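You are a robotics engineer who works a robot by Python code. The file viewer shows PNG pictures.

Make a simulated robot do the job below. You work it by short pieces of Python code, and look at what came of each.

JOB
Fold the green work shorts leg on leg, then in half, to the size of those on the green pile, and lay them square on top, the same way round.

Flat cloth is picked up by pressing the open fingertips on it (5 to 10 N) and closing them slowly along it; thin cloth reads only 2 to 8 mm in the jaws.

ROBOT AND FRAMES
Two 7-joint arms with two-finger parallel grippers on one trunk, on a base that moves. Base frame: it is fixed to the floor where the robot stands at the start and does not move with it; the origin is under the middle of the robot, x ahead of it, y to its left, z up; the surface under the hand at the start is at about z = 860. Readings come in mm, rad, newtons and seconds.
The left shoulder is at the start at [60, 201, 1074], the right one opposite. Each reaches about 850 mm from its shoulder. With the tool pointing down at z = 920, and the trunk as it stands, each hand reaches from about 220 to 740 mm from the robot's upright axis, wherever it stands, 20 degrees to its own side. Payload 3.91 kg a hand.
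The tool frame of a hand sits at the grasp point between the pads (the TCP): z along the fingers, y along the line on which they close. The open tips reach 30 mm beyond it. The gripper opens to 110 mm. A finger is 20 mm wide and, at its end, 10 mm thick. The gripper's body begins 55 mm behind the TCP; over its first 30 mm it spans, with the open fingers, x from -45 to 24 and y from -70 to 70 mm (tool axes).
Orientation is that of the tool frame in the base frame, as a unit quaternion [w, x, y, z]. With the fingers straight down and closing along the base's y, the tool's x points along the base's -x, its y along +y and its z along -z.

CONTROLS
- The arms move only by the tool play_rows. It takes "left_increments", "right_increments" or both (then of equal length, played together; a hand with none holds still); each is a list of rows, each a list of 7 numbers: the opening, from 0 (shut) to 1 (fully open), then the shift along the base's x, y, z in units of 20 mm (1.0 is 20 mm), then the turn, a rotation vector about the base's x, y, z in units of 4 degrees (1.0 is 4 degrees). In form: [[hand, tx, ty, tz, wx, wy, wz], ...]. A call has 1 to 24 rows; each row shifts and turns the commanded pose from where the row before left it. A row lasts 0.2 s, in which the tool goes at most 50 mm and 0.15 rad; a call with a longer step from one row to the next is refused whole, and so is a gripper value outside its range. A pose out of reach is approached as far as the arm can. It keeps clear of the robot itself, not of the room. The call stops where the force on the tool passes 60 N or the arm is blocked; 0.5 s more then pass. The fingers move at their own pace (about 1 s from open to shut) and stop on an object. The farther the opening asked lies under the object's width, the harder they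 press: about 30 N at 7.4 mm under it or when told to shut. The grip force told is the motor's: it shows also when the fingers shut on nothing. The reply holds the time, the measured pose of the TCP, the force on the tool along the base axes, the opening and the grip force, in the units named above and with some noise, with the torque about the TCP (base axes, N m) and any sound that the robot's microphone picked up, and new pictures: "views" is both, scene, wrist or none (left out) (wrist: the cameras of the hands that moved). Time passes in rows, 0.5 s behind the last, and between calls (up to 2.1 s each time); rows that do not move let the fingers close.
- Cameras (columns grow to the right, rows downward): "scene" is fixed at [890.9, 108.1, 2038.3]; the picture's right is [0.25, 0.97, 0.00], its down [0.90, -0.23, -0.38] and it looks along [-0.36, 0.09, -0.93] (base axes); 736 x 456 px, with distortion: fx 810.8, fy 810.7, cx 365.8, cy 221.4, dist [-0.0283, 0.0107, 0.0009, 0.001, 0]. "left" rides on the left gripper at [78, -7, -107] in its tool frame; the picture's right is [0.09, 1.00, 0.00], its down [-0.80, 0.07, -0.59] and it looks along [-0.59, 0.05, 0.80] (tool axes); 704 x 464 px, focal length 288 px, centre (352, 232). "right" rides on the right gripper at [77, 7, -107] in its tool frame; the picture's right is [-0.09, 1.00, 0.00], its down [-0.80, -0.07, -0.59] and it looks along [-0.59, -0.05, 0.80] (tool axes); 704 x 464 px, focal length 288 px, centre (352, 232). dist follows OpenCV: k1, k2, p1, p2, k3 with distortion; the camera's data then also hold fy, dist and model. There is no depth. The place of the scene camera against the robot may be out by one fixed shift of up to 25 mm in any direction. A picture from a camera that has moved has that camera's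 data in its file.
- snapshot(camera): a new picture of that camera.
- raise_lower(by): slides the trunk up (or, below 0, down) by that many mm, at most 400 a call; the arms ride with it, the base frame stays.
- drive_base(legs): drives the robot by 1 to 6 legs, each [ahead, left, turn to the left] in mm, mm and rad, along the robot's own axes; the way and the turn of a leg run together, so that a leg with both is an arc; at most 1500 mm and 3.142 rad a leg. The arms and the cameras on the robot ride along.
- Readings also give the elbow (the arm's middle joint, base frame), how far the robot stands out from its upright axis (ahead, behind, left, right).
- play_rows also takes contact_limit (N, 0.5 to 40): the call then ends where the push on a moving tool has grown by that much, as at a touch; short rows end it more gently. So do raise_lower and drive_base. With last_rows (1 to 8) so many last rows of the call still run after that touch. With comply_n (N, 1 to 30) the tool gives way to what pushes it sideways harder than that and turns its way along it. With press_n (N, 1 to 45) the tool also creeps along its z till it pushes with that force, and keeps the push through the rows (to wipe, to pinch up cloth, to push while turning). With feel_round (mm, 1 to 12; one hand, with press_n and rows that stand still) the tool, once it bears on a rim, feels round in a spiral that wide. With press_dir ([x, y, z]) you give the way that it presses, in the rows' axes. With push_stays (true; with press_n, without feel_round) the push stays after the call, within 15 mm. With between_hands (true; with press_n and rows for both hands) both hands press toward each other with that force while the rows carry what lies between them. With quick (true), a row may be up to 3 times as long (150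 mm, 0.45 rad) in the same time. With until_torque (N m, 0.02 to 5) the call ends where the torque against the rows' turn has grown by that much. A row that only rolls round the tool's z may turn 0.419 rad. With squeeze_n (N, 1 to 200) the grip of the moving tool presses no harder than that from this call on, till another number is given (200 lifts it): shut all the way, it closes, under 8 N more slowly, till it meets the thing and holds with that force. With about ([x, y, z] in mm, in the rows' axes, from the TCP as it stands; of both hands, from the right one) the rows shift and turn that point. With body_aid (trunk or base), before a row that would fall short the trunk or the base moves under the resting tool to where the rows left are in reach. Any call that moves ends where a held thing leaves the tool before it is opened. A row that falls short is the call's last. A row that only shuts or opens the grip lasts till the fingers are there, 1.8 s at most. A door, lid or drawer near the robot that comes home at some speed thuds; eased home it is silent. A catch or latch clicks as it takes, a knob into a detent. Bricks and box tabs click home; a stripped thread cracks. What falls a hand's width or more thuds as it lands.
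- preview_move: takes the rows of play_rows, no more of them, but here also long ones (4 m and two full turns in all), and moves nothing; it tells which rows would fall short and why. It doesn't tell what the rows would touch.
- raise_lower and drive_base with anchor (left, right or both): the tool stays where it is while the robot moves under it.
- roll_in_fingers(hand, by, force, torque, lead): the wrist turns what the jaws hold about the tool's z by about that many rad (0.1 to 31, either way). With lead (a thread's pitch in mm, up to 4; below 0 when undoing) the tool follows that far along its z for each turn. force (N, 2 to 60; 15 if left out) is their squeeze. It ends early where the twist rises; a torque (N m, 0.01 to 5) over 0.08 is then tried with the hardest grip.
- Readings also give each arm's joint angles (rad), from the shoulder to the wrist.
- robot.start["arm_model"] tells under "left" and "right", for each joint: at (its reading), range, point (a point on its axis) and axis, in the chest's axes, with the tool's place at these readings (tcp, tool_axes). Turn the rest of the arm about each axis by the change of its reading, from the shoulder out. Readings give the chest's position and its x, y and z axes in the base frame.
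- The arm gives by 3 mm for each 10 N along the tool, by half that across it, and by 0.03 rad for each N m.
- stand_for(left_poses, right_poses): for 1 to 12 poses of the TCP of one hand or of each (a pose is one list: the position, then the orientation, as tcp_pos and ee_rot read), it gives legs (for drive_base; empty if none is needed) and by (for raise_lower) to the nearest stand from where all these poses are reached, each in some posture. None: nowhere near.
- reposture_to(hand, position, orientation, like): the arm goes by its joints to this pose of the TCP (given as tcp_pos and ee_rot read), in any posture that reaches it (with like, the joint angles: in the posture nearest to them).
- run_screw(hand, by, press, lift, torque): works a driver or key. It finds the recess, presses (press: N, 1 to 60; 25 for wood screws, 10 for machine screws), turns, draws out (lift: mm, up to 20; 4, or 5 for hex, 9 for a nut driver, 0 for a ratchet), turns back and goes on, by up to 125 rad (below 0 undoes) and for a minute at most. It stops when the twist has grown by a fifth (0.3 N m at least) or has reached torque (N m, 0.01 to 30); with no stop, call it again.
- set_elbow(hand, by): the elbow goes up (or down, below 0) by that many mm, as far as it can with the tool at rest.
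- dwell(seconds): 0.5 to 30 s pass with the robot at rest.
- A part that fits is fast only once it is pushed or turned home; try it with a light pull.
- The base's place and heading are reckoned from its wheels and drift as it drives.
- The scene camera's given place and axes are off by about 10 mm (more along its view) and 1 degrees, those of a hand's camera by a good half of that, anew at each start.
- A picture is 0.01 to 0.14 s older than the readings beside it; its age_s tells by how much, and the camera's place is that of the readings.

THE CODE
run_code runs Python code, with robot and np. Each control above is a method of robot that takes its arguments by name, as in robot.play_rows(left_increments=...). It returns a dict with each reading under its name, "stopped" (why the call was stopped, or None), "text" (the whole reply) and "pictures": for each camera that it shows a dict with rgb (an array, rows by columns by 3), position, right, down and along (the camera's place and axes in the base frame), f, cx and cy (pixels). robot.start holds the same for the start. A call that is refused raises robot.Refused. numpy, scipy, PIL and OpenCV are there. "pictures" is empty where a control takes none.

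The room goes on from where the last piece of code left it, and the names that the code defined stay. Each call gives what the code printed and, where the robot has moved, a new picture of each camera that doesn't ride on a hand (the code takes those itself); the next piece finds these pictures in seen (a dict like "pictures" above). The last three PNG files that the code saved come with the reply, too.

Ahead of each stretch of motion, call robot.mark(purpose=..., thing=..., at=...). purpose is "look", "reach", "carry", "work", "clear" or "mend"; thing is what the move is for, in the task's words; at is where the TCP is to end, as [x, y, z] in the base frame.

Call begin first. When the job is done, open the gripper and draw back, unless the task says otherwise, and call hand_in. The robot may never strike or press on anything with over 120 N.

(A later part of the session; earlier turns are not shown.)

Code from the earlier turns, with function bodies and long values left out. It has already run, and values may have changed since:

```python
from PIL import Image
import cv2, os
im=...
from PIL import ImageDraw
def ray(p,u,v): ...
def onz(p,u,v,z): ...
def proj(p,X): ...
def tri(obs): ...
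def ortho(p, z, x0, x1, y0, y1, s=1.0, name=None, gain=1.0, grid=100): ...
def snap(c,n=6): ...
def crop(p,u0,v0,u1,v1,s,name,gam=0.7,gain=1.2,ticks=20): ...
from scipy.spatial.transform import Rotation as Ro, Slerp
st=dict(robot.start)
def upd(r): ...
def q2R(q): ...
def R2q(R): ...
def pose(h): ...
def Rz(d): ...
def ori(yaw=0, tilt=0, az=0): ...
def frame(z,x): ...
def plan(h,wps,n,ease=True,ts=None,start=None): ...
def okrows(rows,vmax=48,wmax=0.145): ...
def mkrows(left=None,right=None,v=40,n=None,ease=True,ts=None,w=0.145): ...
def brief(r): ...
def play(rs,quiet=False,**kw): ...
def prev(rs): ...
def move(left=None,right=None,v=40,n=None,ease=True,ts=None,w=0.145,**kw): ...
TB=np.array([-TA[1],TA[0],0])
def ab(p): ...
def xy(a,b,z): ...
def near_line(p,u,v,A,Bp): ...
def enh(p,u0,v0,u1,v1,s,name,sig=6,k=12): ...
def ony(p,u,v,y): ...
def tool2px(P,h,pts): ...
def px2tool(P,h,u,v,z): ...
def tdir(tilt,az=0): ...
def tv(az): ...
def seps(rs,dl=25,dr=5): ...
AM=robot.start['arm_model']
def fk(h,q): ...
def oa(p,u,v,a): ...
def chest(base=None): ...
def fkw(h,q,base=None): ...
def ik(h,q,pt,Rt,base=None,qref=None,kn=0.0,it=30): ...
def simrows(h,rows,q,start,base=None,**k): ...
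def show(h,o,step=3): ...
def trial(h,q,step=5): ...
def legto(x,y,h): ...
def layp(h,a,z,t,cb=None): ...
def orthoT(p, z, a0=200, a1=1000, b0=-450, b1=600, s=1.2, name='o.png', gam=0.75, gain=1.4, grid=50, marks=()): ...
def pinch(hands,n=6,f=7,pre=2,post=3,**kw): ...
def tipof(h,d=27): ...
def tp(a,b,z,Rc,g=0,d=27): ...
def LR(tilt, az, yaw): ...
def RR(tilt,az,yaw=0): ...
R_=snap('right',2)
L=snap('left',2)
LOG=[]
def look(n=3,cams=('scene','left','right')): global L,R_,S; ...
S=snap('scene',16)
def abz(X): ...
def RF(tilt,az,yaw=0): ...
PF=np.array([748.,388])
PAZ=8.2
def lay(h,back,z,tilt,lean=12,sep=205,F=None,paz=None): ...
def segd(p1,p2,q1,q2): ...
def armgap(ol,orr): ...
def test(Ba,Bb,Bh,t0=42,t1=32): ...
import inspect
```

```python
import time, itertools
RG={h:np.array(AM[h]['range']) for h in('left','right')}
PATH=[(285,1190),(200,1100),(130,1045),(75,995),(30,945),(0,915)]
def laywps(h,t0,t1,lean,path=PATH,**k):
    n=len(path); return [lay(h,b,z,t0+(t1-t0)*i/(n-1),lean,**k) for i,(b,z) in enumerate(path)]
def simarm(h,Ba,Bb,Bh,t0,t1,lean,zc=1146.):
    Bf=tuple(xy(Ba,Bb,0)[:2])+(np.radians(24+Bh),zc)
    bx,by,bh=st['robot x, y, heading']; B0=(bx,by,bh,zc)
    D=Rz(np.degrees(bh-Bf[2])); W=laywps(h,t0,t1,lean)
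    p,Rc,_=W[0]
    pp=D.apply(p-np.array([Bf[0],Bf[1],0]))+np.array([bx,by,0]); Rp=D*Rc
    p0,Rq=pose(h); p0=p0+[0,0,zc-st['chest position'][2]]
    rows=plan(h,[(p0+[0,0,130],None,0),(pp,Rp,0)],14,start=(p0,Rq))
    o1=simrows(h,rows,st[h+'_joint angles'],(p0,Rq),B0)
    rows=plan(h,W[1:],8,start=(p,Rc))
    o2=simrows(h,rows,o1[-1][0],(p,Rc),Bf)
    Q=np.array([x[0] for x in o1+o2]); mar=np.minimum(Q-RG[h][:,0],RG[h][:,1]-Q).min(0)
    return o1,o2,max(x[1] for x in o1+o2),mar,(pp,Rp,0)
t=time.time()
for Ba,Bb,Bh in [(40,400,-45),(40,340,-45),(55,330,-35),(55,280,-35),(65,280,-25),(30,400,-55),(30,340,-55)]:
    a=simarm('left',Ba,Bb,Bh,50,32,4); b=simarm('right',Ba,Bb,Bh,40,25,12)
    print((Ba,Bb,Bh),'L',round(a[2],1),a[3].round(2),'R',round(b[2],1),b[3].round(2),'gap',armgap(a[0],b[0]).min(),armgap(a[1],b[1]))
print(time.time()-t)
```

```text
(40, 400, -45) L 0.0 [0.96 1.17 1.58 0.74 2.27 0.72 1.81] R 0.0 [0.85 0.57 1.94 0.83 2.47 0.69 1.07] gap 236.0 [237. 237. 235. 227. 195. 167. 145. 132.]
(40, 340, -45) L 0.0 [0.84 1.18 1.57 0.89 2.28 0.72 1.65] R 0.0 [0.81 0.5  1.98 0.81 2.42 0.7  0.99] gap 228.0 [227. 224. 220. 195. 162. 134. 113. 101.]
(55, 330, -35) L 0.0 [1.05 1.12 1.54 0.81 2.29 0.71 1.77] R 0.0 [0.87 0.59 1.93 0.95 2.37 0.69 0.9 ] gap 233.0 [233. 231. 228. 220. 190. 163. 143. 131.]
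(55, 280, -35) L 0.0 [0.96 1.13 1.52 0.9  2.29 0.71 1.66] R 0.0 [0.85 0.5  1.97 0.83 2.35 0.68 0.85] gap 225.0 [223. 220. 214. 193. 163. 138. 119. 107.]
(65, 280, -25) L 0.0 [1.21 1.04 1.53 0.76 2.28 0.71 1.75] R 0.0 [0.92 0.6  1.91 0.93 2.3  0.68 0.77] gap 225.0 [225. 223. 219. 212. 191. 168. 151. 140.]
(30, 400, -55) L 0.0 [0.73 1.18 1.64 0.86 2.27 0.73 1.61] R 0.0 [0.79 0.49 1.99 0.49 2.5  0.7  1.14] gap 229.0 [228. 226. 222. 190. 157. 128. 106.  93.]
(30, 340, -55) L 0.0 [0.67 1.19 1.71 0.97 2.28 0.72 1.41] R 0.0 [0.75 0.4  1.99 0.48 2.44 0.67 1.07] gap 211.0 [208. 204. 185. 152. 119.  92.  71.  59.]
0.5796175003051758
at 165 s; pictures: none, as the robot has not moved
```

```python
SEP=200
def pk(h,c,paz,z,tilt,lean):
    f=np.array([np.cos(np.radians(paz)),np.sin(np.radians(paz))])
    return lay(h,0,z,tilt,lean,SEP,np.array(c)+(31+SEP/2)*f,paz)
def full(Ba,Bb,Bh,tl=(50,45),tr=(42,35),ln=(4,12),mid=((615,-45),66,1200,32),zc=1144.,verbose=False):
    Bf=tuple(xy(Ba,Bb,0)[:2])+(np.radians(24+Bh),zc)
    bx,by,bh=st['robot x, y, heading']; B0=(bx,by,bh,zc); D=Rz(np.degrees(Bf[2]-bh)); out={}
    for h,t,l in(('left',tl,ln[0]),('right',tr,ln[1])):
        p0,Rq=pose(h); p0=p0+[0,0,zc-st['chest position'][2]]
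        w1=pk(h,(560,-110),86,1110,15,11); w2=pk(h,mid[0],mid[1],mid[2],mid[3],10)
        o1=simrows(h,plan(h,[w1,w2],10,start=(p0,Rq)),st[h+'_joint angles'],(p0,Rq),B0)
        p1=D.apply(w2[0]-[bx,by,0])+[Bf[0],Bf[1],0]; R1=D*w2[1]
        W=laywps(h,t[0],t[1],l,sep=SEP)
        o2=simrows(h,plan(h,W[:1],8,start=(p1,R1)),o1[-1][0],(p1,R1),Bf)
        o3=simrows(h,plan(h,W[1:],8,start=W[0][:2]),o2[-1][0],W[0][:2],Bf)
        Q=np.array([x[0] for x in o1+o2+o3]); mar=np.minimum(Q-RG[h][:,0],RG[h][:,1]-Q).min(0)
        out[h]=(o1,o2,o3,max(x[1] for x in o1+o2+o3),mar)
        if verbose:
            print(h,'after drive tips',abz(p1+R1.apply([0,0,30]))); show(h,o1,5); show(h,o2,4); show(h,o3,4)
    a,b=out['left'],out['right']
    print((Ba,Bb,Bh),tl,tr,'L',round(a[3],1),a[4].round(2),'R',round(b[3],1),b[4].round(2),'gap',[armgap(a[i],b[i]).min() for i in range(3)])
    return Bf
for B in [(45,325,-32),(45,350,-32),(55,320,-25),(65,300,-18),(35,380,-40)]:
    full(*B); full(*B,tl=(50,50),tr=(42,42))
full(45,340,-32,verbose=True)
```

```text
(45, 325, -32) (50, 45) (42, 35) L 0.0 [1.01 0.97 1.51 0.67 2.18 0.83 1.6 ] R 0.0 [0.95 0.5  1.95 0.8  2.1  0.77 0.76] gap [np.float64(256.0), np.float64(216.0), np.float64(138.0)]
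(45, 325, -32) (50, 50) (42, 42) L 0.0 [0.96 0.91 1.48 0.67 2.18 0.83 1.53] R 0.0 [0.92 0.42 1.95 0.76 2.1  0.71 0.75] gap [np.float64(256.0), np.float64(216.0), np.float64(120.0)]
(45, 350, -32) (50, 45) (42, 35) L 0.0 [1.05 0.96 1.52 0.6  2.18 0.82 1.64] R 0.0 [0.97 0.55 1.95 0.8  2.11 0.81 0.76] gap [np.float64(256.0), np.float64(217.0), np.float64(150.0)]
(45, 350, -32) (50, 50) (42, 42) L 0.0 [1.   0.91 1.49 0.6  2.18 0.82 1.57] R 0.0 [0.93 0.47 1.95 0.8  2.11 0.78 0.75] gap [np.float64(256.0), np.float64(217.0), np.float64(131.0)]
(55, 320, -25) (50, 45) (42, 35) L 0.0 [1.17 0.92 1.52 0.56 2.18 0.79 1.64] R 0.0 [1.   0.57 1.95 0.8  2.07 0.79 0.68] gap [np.float64(256.0), np.float64(213.0), np.float64(157.0)]
(55, 320, -25) (50, 50) (42, 42) L 0.0 [1.12 0.87 1.49 0.56 2.18 0.79 1.57] R 0.0 [0.97 0.49 1.95 0.8  2.07 0.74 0.67] gap [np.float64(256.0), np.float64(213.0), np.float64(142.0)]
(65, 300, -18) (50, 45) (42, 35) L 0.0 [1.3  0.87 1.53 0.48 2.18 0.74 1.64] R 0.0 [1.04 0.61 1.95 0.8  2.04 0.77 0.6 ] gap [np.float64(256.0), np.float64(205.0), np.float64(166.0)]
(65, 300, -18) (50, 50) (42, 42) L 0.0 [1.26 0.82 1.5  0.48 2.18 0.74 1.58] R 0.0 [1.02 0.53 1.95 0.8  2.04 0.72 0.6 ] gap [np.float64(256.0), np.float64(205.0), np.float64(152.0)]
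(35, 380, -40) (50, 45) (42, 35) L 0.0 [0.9  1.01 1.51 0.64 2.18 0.86 1.63] R 0.0 [0.93 0.51 1.95 0.8  2.14 0.81 0.85] gap [np.float64(256.0), np.float64(221.0), np.float64(136.0)]
(35, 380, -40) (50, 50) (42, 42) L 0.0 [0.86 0.95 1.48 0.64 2.18 0.86 1.56] R 0.0 [0.89 0.44 1.95 0.8  2.14 0.81 0.83] gap [np.float64(256.0), np.float64(221.0), np.float64(115.0)]
left after drive tips [ 514.   22. 1200.]
left 0 [-0.27  0.88  0.46  1.48 -0.6   0.98  0.95] err 0.0 elbow [398. 276.] 1371.0 wrist [551.  32.] 1251.0
left 5 [-0.28  0.61  0.53  1.52 -0.68  0.98  0.78] err 0.0 elbow [335. 313.] 1423.0 wrist [511.  62.] 1364.0
left 9 [-0.07  0.6   0.64  1.38 -0.64  0.94  0.32] err 0.0 elbow [338. 352.] 1411.0 wrist [560. 134.] 1396.0
left 0 [-0.01  0.6   0.67  1.37 -0.62  0.92  0.22] err 0.0 elbow [413. 457.] 1406.0 wrist [500. 158.] 1392.0
left 4 [ 0.34  0.79  0.87  1.09 -0.49  0.96 -0.46] err 0.0 elbow [476. 493.] 1341.0 wrist [653. 237.] 1361.0
left 7 [ 0.37  1.    0.97  0.66 -0.45  1.18 -0.86] err 0.0 elbow [509. 473.] 1283.0 wrist [749. 282.] 1341.0
left 0 [ 0.46  0.98  0.98  0.8  -0.44  1.11 -0.88] err 0.0 elbow [510. 502.] 1280.0 wrist [746. 301.] 1317.0
left 4 [ 1.02  0.98  1.05  1.28 -0.4   0.92 -1.17] err 0.0 elbow [479. 646.] 1239.0 wrist [722. 463.] 1172.0
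left 7 [ 1.22  1.1   1.02  1.3  -0.45  0.92 -1.38] err 0.0 elbow [457. 694.] 1193.0 wrist [710. 550.] 1081.0
right after drive tips [ 349.  -90. 1200.]
right 0 [-0.18  0.47 -0.54  1.69  0.17  0.97 -0.4 ] err 0.0 elbow [ 299. -212.] 1436.0 wrist [ 542. -269.] 1250.0
right 5 [-0.56  0.09 -0.61  1.83 -0.21  0.85  0.16] err 0.0 elbow [ 172. -235.] 1466.0 wrist [ 467. -219.] 1366.0
right 9 [-0.8   0.07 -0.51  1.85 -0.65  0.84  0.9 ] err 0.0 elbow [ 163. -234.] 1467.0 wrist [ 446. -124.] 1396.0
right 0 [-0.83  0.12 -0.49  1.84 -0.69  0.85  1.02] err 0.0 elbow [-35.  50.] 1470.0 wrist [265.   7.] 1394.0
right 4 [-1.    0.6  -0.46  1.5  -0.74  1.    1.55] err 0.0 elbow [104. 129.] 1461.0 wrist [403. 141.] 1374.0
right 7 [-1.01  0.92 -0.45  1.11 -0.68  1.21  1.67] err 0.0 elbow [184. 185.] 1415.0 wrist [490. 218.] 1361.0
right 0 [-1.04  0.95 -0.44  1.15 -0.67  1.18  1.73] err 0.0 elbow [187. 196.] 1411.0 wrist [487. 237.] 1337.0
right 4 [-1.23  1.26 -0.36  1.16 -0.58  1.14  2.11] err 0.0 elbow [211. 293.] 1344.0 wrist [464. 396.] 1194.0
right 7 [-1.29  1.53 -0.28  0.95 -0.51  1.15  2.25] err 0.0 elbow [225. 343.] 1269.0 wrist [452. 479.] 1103.0
(45, 340, -32) (50, 45) (42, 35) L 0.0 [1.03 0.96 1.51 0.63 2.18 0.83 1.62] R 0.0 [0.96 0.53 1.95 0.8  2.1  0.8  0.76] gap [np.float64(256.0), np.float64(217.0), np.float64(145.0)]
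at 165 s; pictures: none, as the robot has not moved
```

```python
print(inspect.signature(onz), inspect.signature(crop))
for uv in [(677,90),(735,43),(735,143)]:
    print(uv,[ (z,tuple(ab(onz(S,uv,z)))) for z in (0,400,800,1200)])
im=S['rgb'][0:200,560:736]; Image.fromarray((np.clip((im/255.)**0.7*1.3,0,1)*255).astype(np.uint8)).resize((880,1000),Image.BICUBIC).save('c.png')
```

```text
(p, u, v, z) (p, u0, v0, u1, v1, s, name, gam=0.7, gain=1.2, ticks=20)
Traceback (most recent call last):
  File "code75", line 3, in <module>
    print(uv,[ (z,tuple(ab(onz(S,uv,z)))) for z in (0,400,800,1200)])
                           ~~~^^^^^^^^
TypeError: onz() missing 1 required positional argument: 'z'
at 165 s; pictures: none, as the robot has not moved
```

```python
for uv in [(677,90),(735,43),(735,143)]:
    print(uv,[ (z,ab(onz(S,*uv,z)).tolist()) for z in (0,400,800,1200)])
im=S['rgb'][0:200,560:736]; Image.fromarray((np.clip((im/255.)**0.7*1.3,0,1)*255).astype(np.uint8)).resize((880,1000),Image.BICUBIC).save('c.png')
# earlier wrist pictures that look toward the left side
ims=[]
for d in LOG:
    if 'left' in d:
        p=d['left']; ims.append((float(np.dot(p['along'],TB)),float(np.dot(p['right'],TB)),d))
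ims.sort(key=lambda x:-x[0]); print([(round(a,2),round(b,2)) for a,b,_ in ims])
Image.fromarray(np.vstack([np.hstack([ims[i][2]['left']['rgb'] for i in (0,1)]),np.hstack([robot.start['pictures']['left']['rgb'],ims[2][2]['left']['rgb']])])).save('w.png')
```

```text
(677, 90) [(0, [449.0, 1218.0]), (400, [529.0, 927.0]), (800, [610.0, 637.0]), (1200, [690.0, 346.0])]
(735, 43) [(0, [445.0, 1476.0]), (400, [526.0, 1135.0]), (800, [607.0, 793.0]), (1200, [688.0, 452.0])]
(735, 143) [(0, [672.0, 1220.0]), (400, [709.0, 929.0]), (800, [745.0, 638.0]), (1200, [781.0, 347.0])]
[(-0.04, 0.99), (-0.05, 0.99), (-0.11, 0.98), (-0.11, 0.98), (-0.12, 0.97), (-0.41, 0.91), (-0.44, 0.9), (-0.49, 0.87), (-0.5, 0.87), (-0.54, 0.42)]
at 165 s; pictures: c.png, w.png
```

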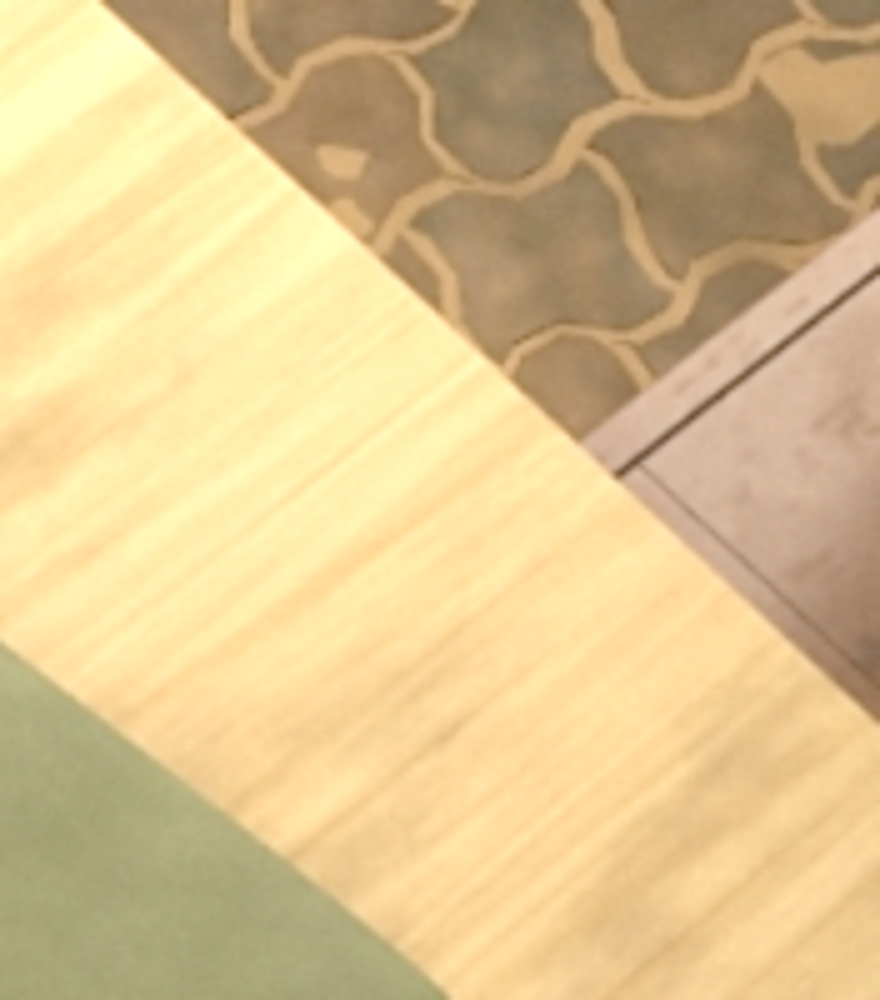

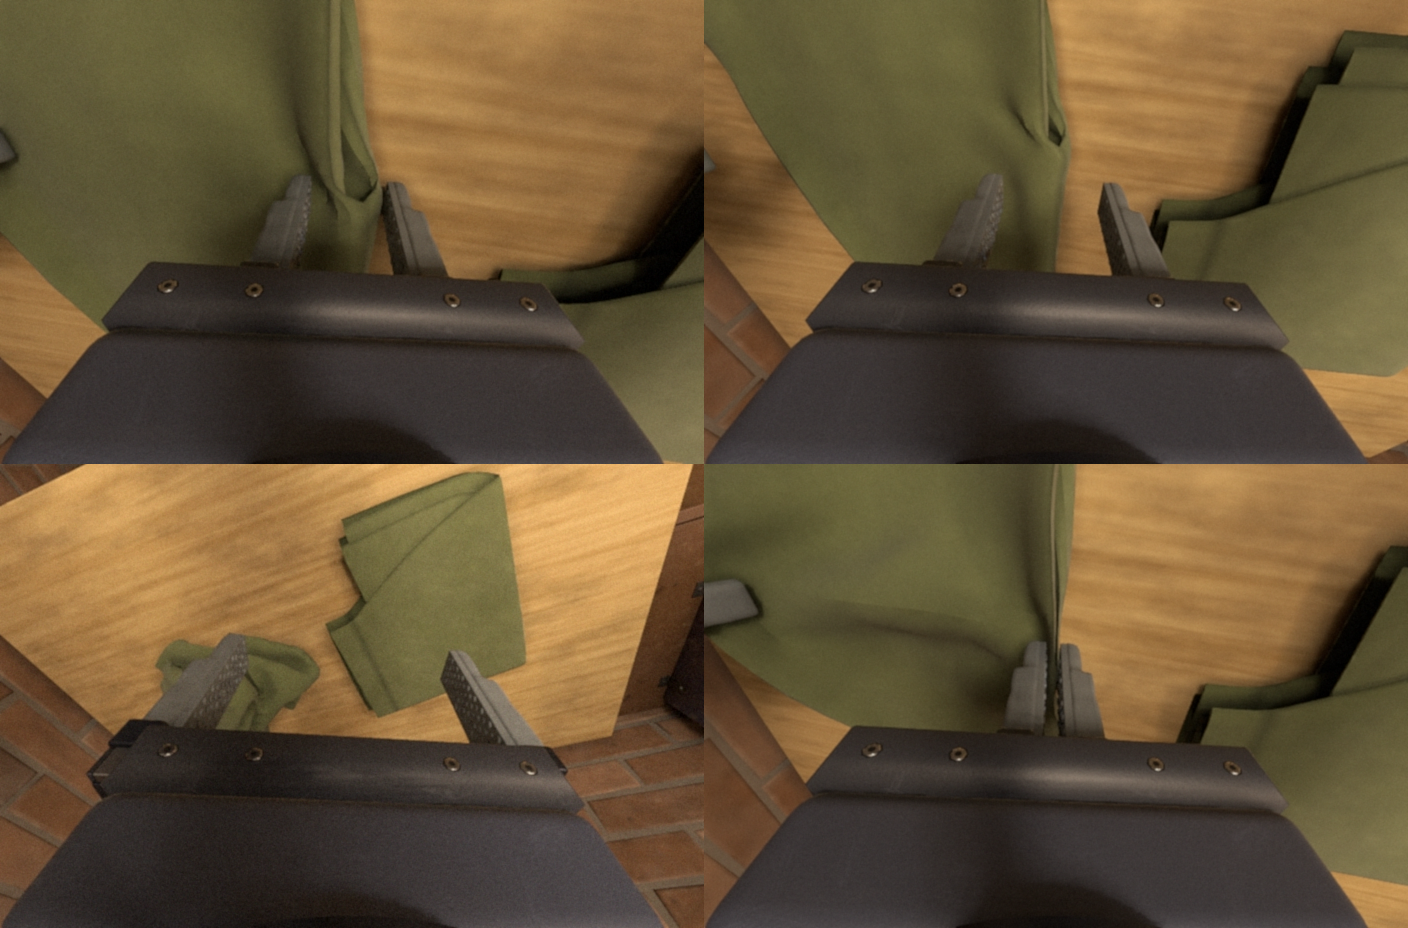

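```python
W1={h:pk(h,(560,-110),86,1110,15,11) for h in('left','right')}
W2={h:pk(h,(620,-45),66,1200,30,10) for h in('left','right')}
robot.mark(purpose='work',thing='green work shorts',at=[float(x) for x in W2['left'][0].round()])
r=upd(robot.raise_lower(by=68)); brief(r); print(st['chest position'],st['trunk travel left (down, up)'])
rs=mkrows([W1['left'],W2['left']],[W1['right'],W2['right']],v=28,ts=[0.42,1.0],w=0.1)
print(seps(rs,30,30))
pr=prev(rs)
```

```text
t=166.6 stopped=None
 left: p=[514.9, 217.7, 1029.1] F=[0.0, -0.5, -0.9] w=6.4 g=10.5 elbow=[262.0, 417.0, 1361.0] q=[-0.253, 0.911, 0.469, 1.496, -0.604, 0.97, 0.96]
 right: p=[594.7, 20.4, 1030.0] F=[0.0, 0.5, -0.5] w=3.5 g=30.2 elbow=[374.0, -65.0, 1429.0] q=[-0.164, 0.517, -0.545, 1.7, 0.19, 0.962, -0.426]
[59.1, 96.5, 1143.0] [-587.0, 3.0]
[200. 200. 200. 200. 200. 199. 198. 197. 197. 199. 200.]
11 rows: every row is in reach
at 167 s; pictures: scene
```

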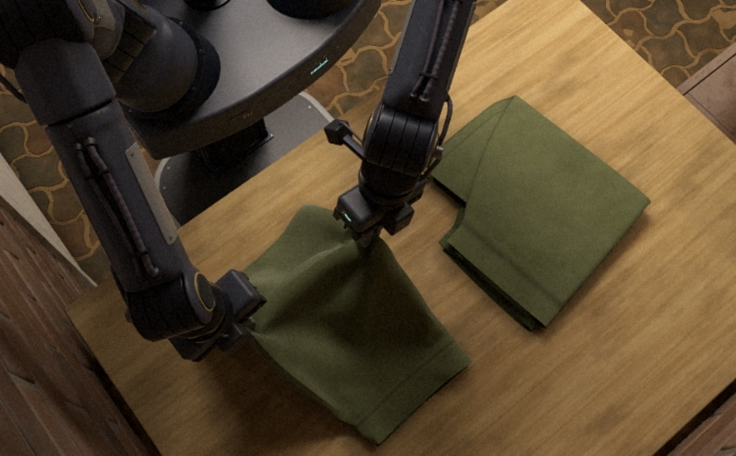

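```python
r=play(rs)
d=look(3)
Image.fromarray(S['rgb']).resize((1472,912),Image.BICUBIC).save('s.png')
Image.fromarray(np.hstack([L['rgb'],R_['rgb']])).save('w.png')
print(abz(tipof('left',30)),abz(tipof('right',30)))
```

```text
t=170.5 stopped=None
 left: p=[569.4, 316.6, 1227.0] F=[0.1, -0.6, -1.1] w=6.2 g=10.3 elbow=[172.0, 457.0, 1409.0] q=[-0.079, 0.609, 0.646, 1.339, -0.632, 1.0, 0.3]
 right: p=[569.2, 105.4, 1226.6] F=[0.2, 0.2, -1.3] w=3.5 g=29.9 elbow=[250.0, -147.0, 1466.0] q=[-0.77, 0.073, -0.48, 1.824, -0.613, 0.881, 0.881]
[ 660.   47. 1201.] [ 579. -137. 1201.]
at 172 s; pictures: scene, s.png, w.png
```

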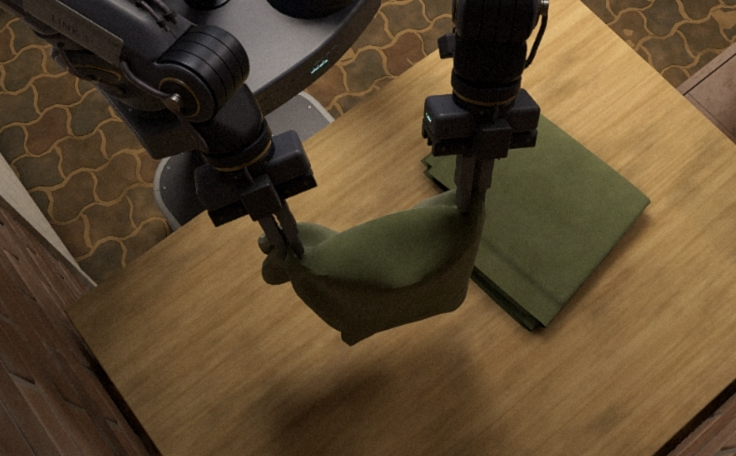

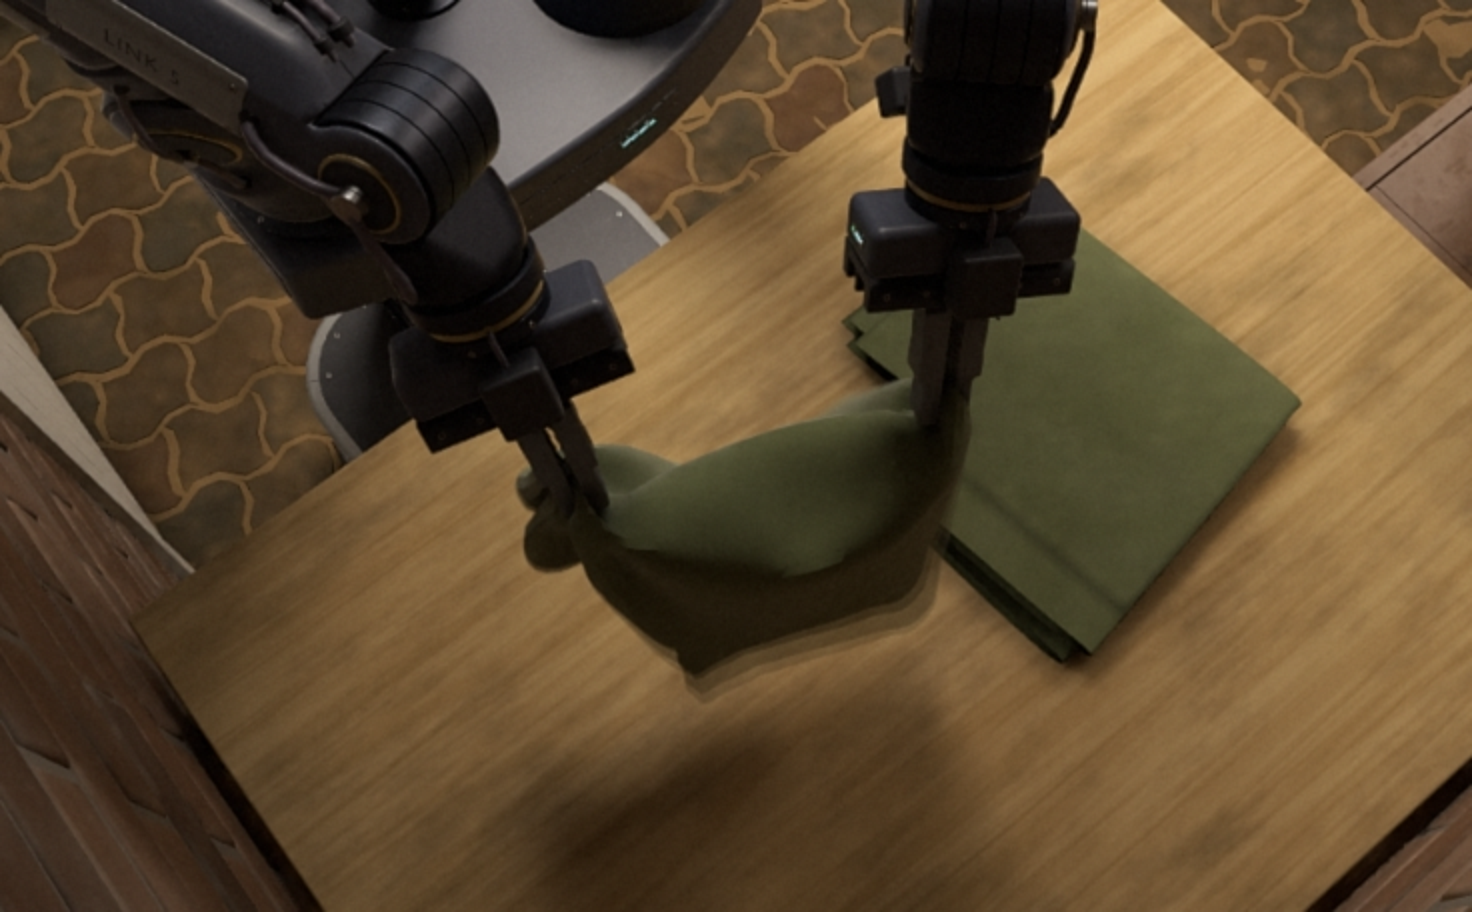

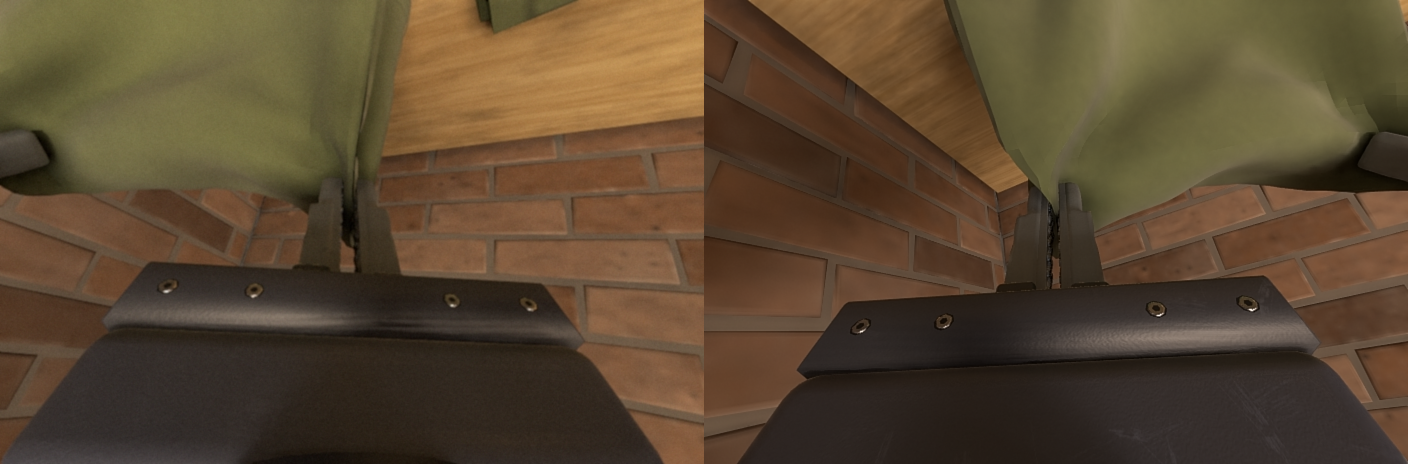

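```python
d=look(3)
crop(S,230,160,510,380,5,'c.png',gam=0.6,gain=1.4)
for h in('left','right'): print(h,proj(S,tipof(h,30)))
for z in (900,930,960,990):
    a=onz(S,347,342,z); b=onz(S,466,300,z); print(z,ab(a),ab(b),round(np.linalg.norm(a-b)))
```

```text
left [473.77321789 214.65528762]
right [298.30179326 256.81071031]
900 [ 625. -113.] [684.  61.] 184
930 [ 631. -117.] [688.  52.] 179
960 [ 637. -121.] [693.  44.] 174
990 [ 644. -125.] [697.  35.] 169
at 173 s; pictures: c.png
```

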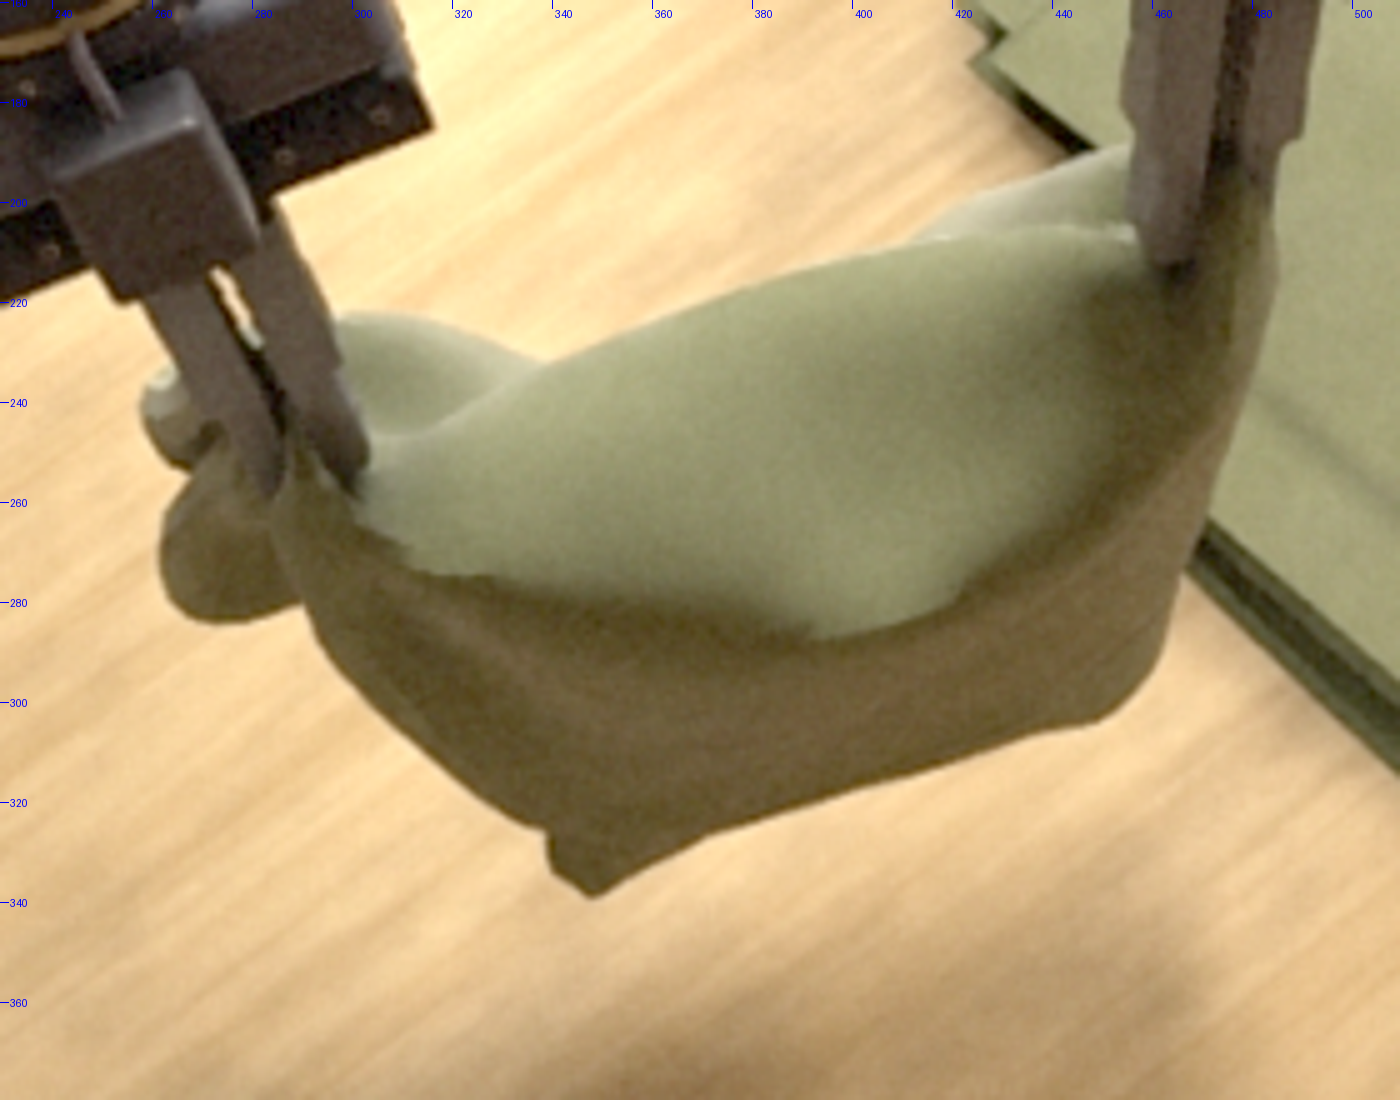

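```python
Bf=tuple(xy(50,335,0)[:2])+(np.radians(24-28),)
leg=legto(*Bf); print(leg)
bx,by,bh=st['robot x, y, heading']; D=Rz(np.degrees(Bf[2]-bh))
pe=D.apply(pose('left')[0]-[bx,by,0])+[Bf[0],Bf[1],0]
robot.mark(purpose='carry',thing='green work shorts',at=[float(x) for x in pe.round()])
r=upd(robot.drive_base(legs=[leg])); brief(r); print(r['text'][:600])
print(st['robot x, y, heading'],ab(st['robot x, y, heading'][:2]+[0]))
d=look(3)
Image.fromarray(S['rgb']).resize((1472,912),Image.BICUBIC).save('s.png')
Image.fromarray(np.hstack([L['rgb'],R_['rgb']])).save('w.png')
for h in('left','right'): print(h,abz(tipof(h,30)),proj(S,tipof(h,30)))
```

```text
[-103.9253869988547, 251.56861740708044, -0.48681317007977315]
t=174.9 stopped=None
 left: p=[468.5, 273.8, 1226.5] F=[-0.5, -0.4, -1.0] w=6.2 g=9.9 elbow=[186.0, 586.0, 1409.0] q=[-0.079, 0.611, 0.646, 1.337, -0.632, 1.0, 0.3]
 right: p=[367.9, 88.2, 1226.4] F=[0.1, 0.2, -1.4] w=3.5 g=30.2 elbow=[-32.0, 19.0, 1466.0] q=[-0.768, 0.079, -0.48, 1.82, -0.613, 0.887, 0.878]
clock: 174.9
left_tcp_pos: [468.5, 273.8, 1226.5]
left_ee_rot: [0.23, 0.258, 0.927, -0.144]
left_force: [-0.5, -0.4, -1.0]
left_moment: [0.03, -0.01, 0.04]
left_width: 6.2
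left_gripper_force: 9.9
left_joint angles: [-0.079, 0.611, 0.646, 1.337, -0.632, 1.0, 0.3]
left_elbow: [186.0, 586.0, 1409.0]
right_tcp_pos: [367.9, 88.2, 1226.4]
right_ee_rot: [0.27, 0.215, 0.938, 0.013]
right_force: [0.1, 0.2, -1.4]
right_moment: [0.04, -0.02, 0.07]
right_width: 3.5
right_gripper_force: 30.2
right_joint angles: [-0.768, 0.079, -0.48, 1.82, -0.613, 0.887, 0.878]
right_elbow: [-32.0, 19.0, 1466.0]
trunk trav
[-86.1, 325.3, -0.069] [ 54. 332.]
left [ 544.   45. 1201.] [406.15247065 143.51063523]
right [ 385.  -78. 1201.] [240.70159263 107.02401592]
at 177 s; pictures: scene, s.png, w.png
```

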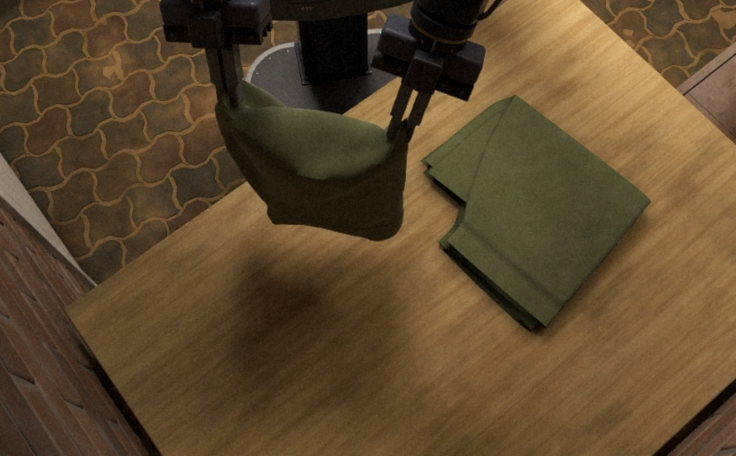

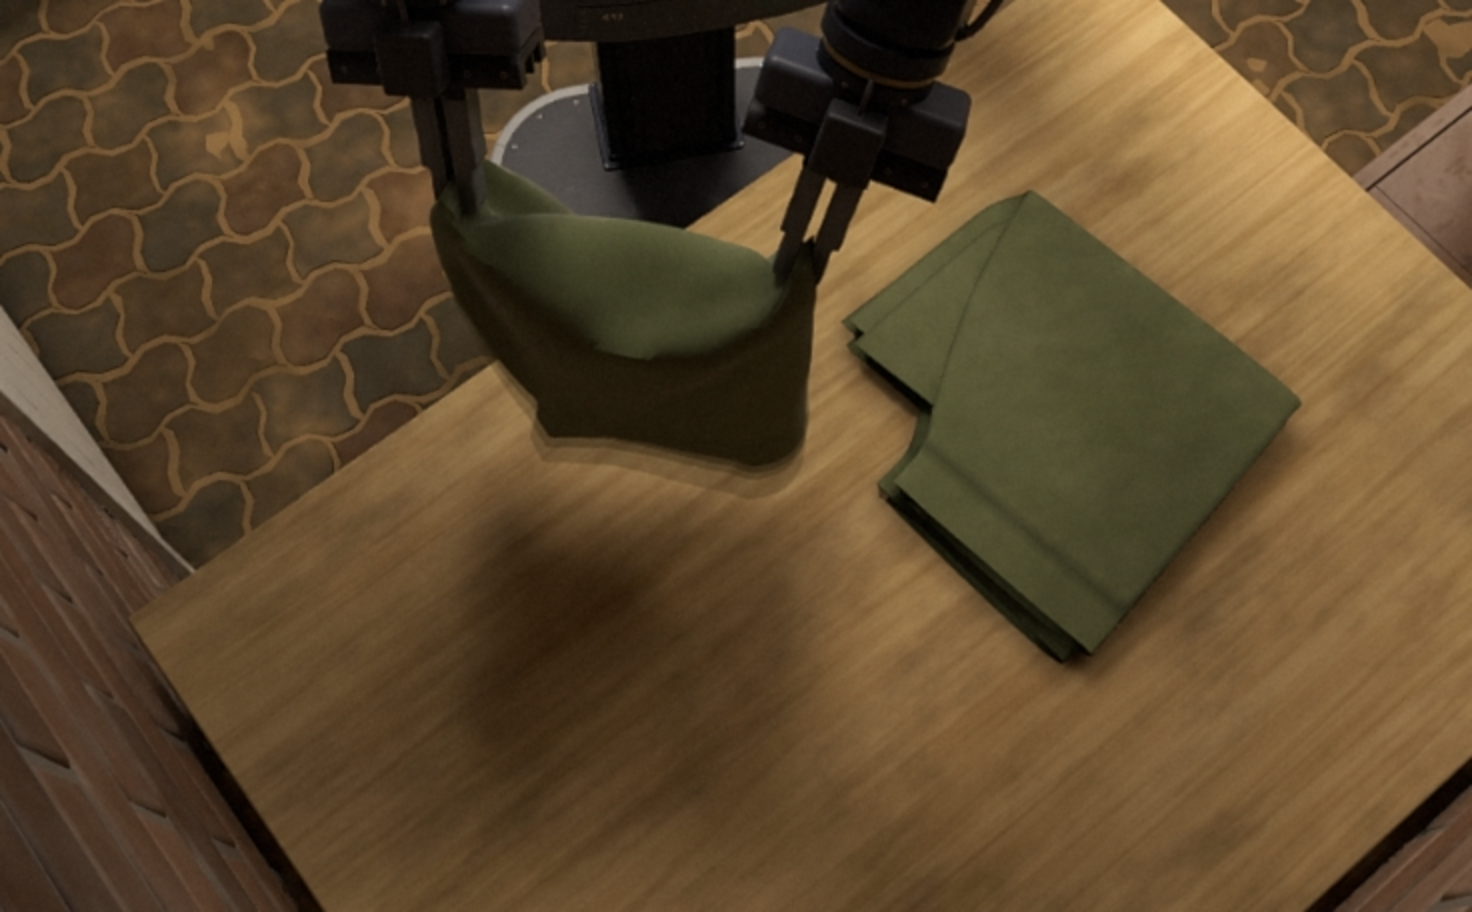

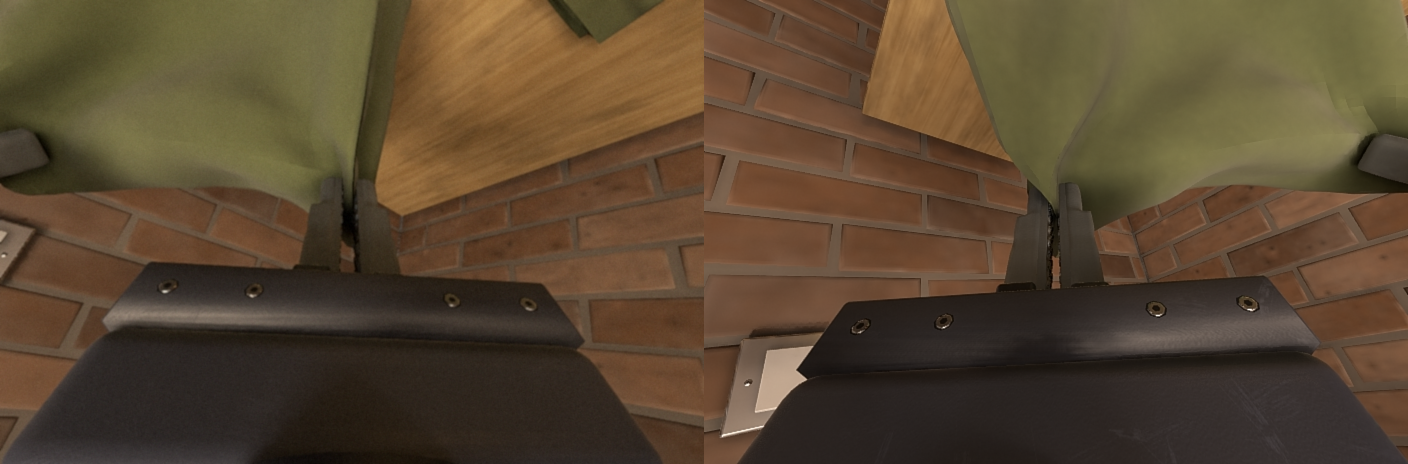

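```python
d=look(3)
def markimg(p,pts,u0,v0,u1,v1,s,name,gam=0.6,gain=1.4):
    im=cv2.resize(p['rgb'][v0:v1,u0:u1],None,fx=s,fy=s,interpolation=cv2.INTER_CUBIC)
    I=Image.fromarray((np.clip((im/255.)**gam*gain,0,1)*255).astype(np.uint8)); D=ImageDraw.Draw(I)
    for q in pts:
        q=np.array(q); uv=proj(p,q); uv=np.atleast_2d(uv); P=[((u-u0+.5)*s,(v-v0+.5)*s) for u,v in uv]
        if len(P)==1: x,y=P[0]; D.ellipse([x-3,y-3,x+3,y+3],outline=(255,0,0))
        else: D.line(P,fill=(255,0,0))
    for u in range((u0//20+1)*20,u1,20): D.text(((u-u0+.5)*s,0),'|'+str(u),fill=(0,0,255))
    for v in range((v0//20+1)*20,v1,20): D.text((0,(v-v0+.5)*s-5),'-'+str(v),fill=(0,0,255))
    if name: I.save(name)
    return I
def fingerlines(h,s_):
    p=np.array(s_[h+'_tcp_pos']); Rc=q2R(s_[h+'_ee_rot']); w=s_[h+'_width']/2
    out=[]
    for sg in(1,-1):
        out.append(p+Rc.apply([[-10,sg*w,-20],[-10,sg*w,30],[-10,sg*(w+10),30],[-10,sg*(w+10),-20]]))
    out.append(p+Rc.apply([[-24,-70,-55],[-24,70,-55]]))
    return out
markimg(S,fingerlines('left',st)+fingerlines('right',st),150,0,500,260,4,'c.png')
dd=LOG[-3]; print(dd['st']['clock'])
markimg(dd['scene'],fingerlines('left',dd['st'])+fingerlines('right',dd['st']),190,90,550,360,4,'c2.png')
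```

```text
170.5
at 179 s; pictures: c.png, c2.png
```

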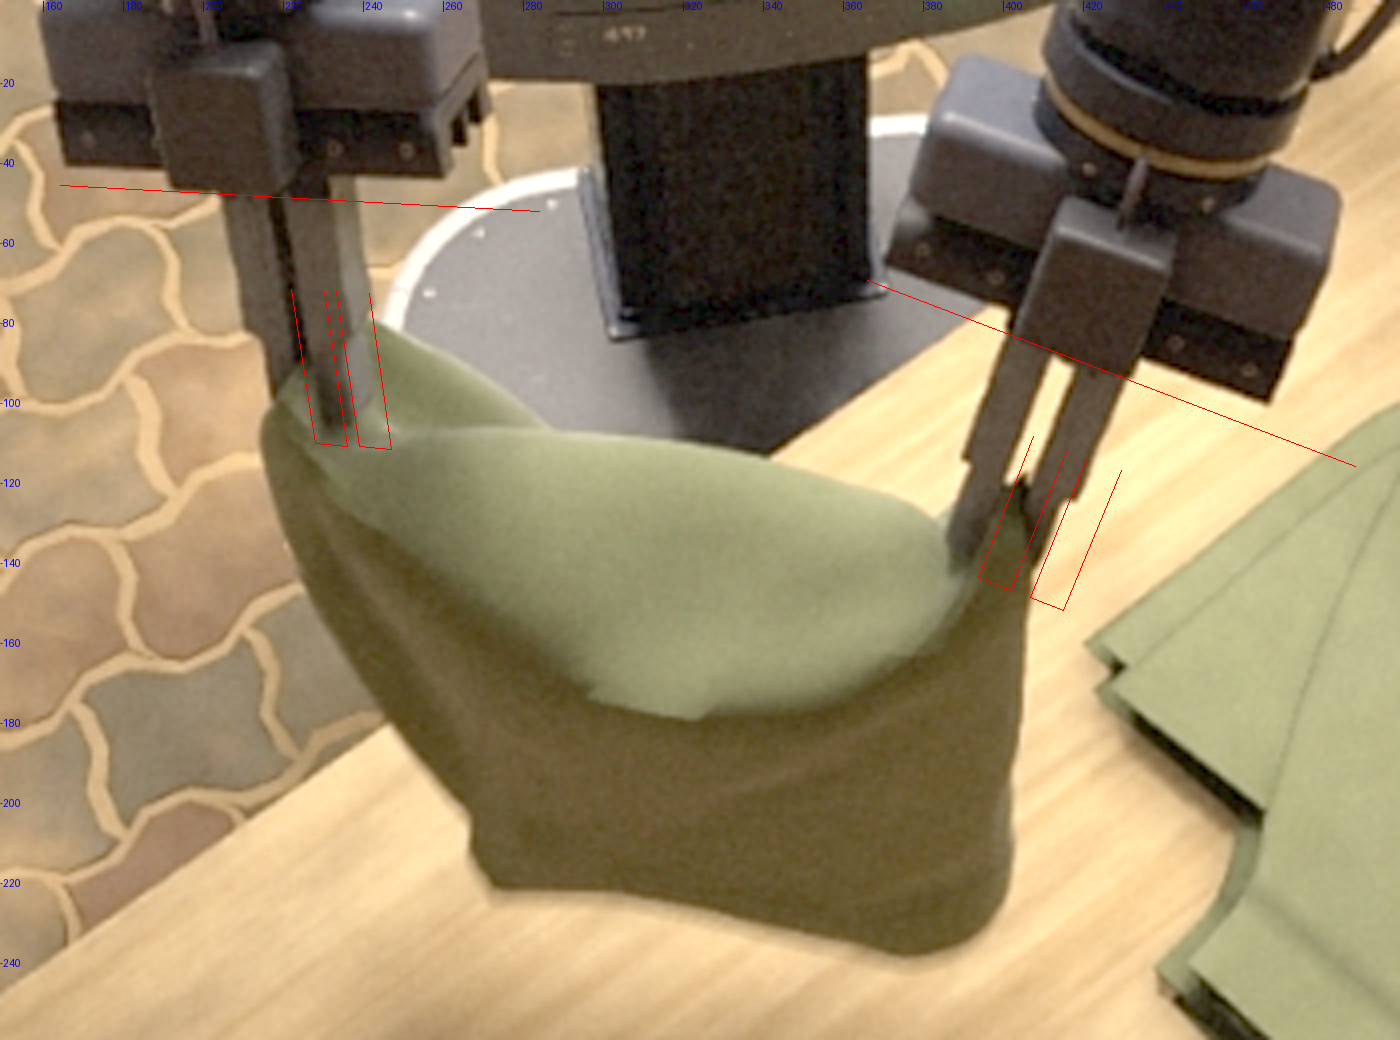

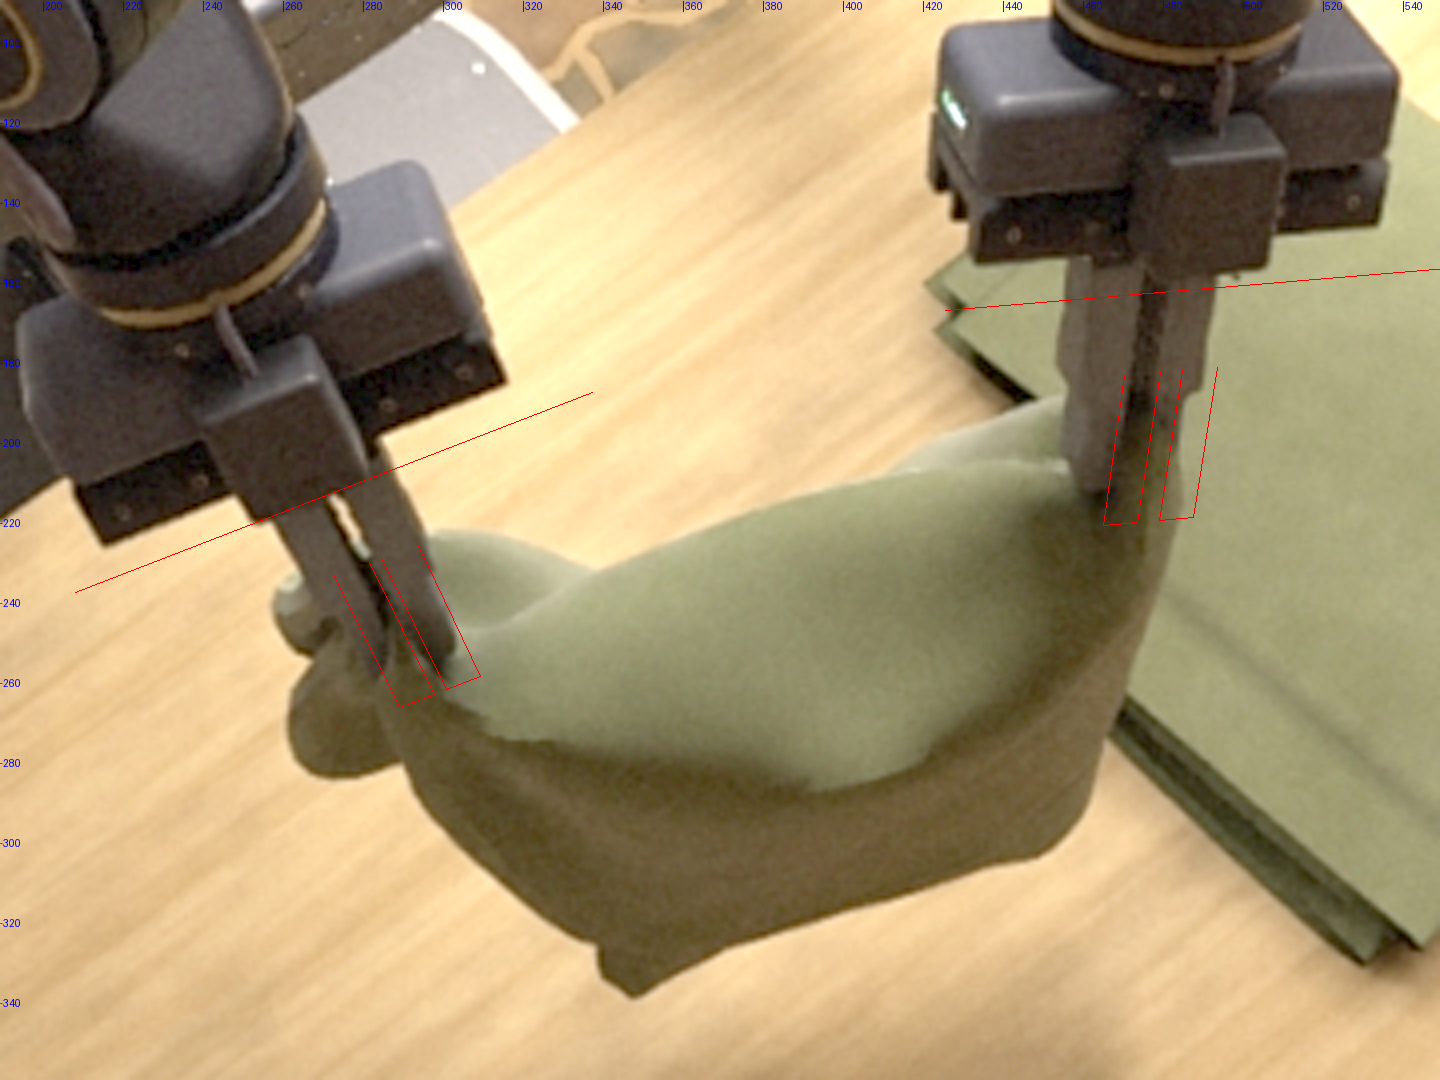

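```python
s1=LOG[-3]['st']; b1=s1['robot x, y, heading']; b2=st['robot x, y, heading']
D=Rz(np.degrees(b2[2]-b1[2]))
def T12(X): return D.apply(X-[b1[0],b1[1],0])+[b2[0],b2[1],0]
for uv1,uv2 in [((347.5,338.5),(272,220.5)),((338.5,326),(266.5,204))]:
    best=[]
    for z in range(880,1100,5):
        X1=onz(S,uv1[0]+5.5,uv1[1]+5.5,z); X2=onz(S,uv2[0]+8,uv2[1]+4.5,z)
        best.append((np.linalg.norm(T12(X1)-X2),z,ab(X2)))
    best.sort(key=lambda x:x[0]); print(best[:3],[ (b[1],round(b[0])) for b in sorted(best,key=lambda x:x[1])[::6]])
l=tipof('left',30); r_=tipof('right',30); f=(l-r_)/np.linalg.norm(l-r_); u=np.array([-f[1],f[0],0])
for z in (930,950):
  for uv in [(272,220.5),(377,238),(399,222)]:
    X=onz(S,uv[0]+8,uv[1]+4.5,z); print(z,uv,'along from left tip',round((X-l)@f),'lead',round((X-l)@u))
```

```text
[(np.float64(2.004983416011894), 1015, array([ 464., -101.])), (np.float64(2.2343602117404022), 1010, array([ 462., -100.])), (np.float64(2.6320773148834937), 1020, array([ 466., -101.]))] [(880, 37), (910, 29), (940, 21), (970, 12), (1000, 4), (1030, 5), (1060, 13), (1090, 21)]
[(np.float64(1.5437675243394742), 1040, array([450., -96.])), (np.float64(1.9638804981497062), 1035, array([448., -95.])), (np.float64(2.234055776524607), 1045, array([452., -97.]))] [(880, 46), (910, 37), (940, 28), (970, 20), (1000, 11), (1030, 3), (1060, 6), (1090, 15)]
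930 (272, 220.5) along from left tip -170 lead -36
930 (377, 238) along from left tip -13 lead -25
930 (399, 222) along from left tip 12 lead 7
950 (272, 220.5) along from left tip -166 lead -43
950 (377, 238) along from left tip -12 lead -32
950 (399, 222) along from left tip 13 lead -1
at 179 s; pictures: none, as the robot has not moved
```

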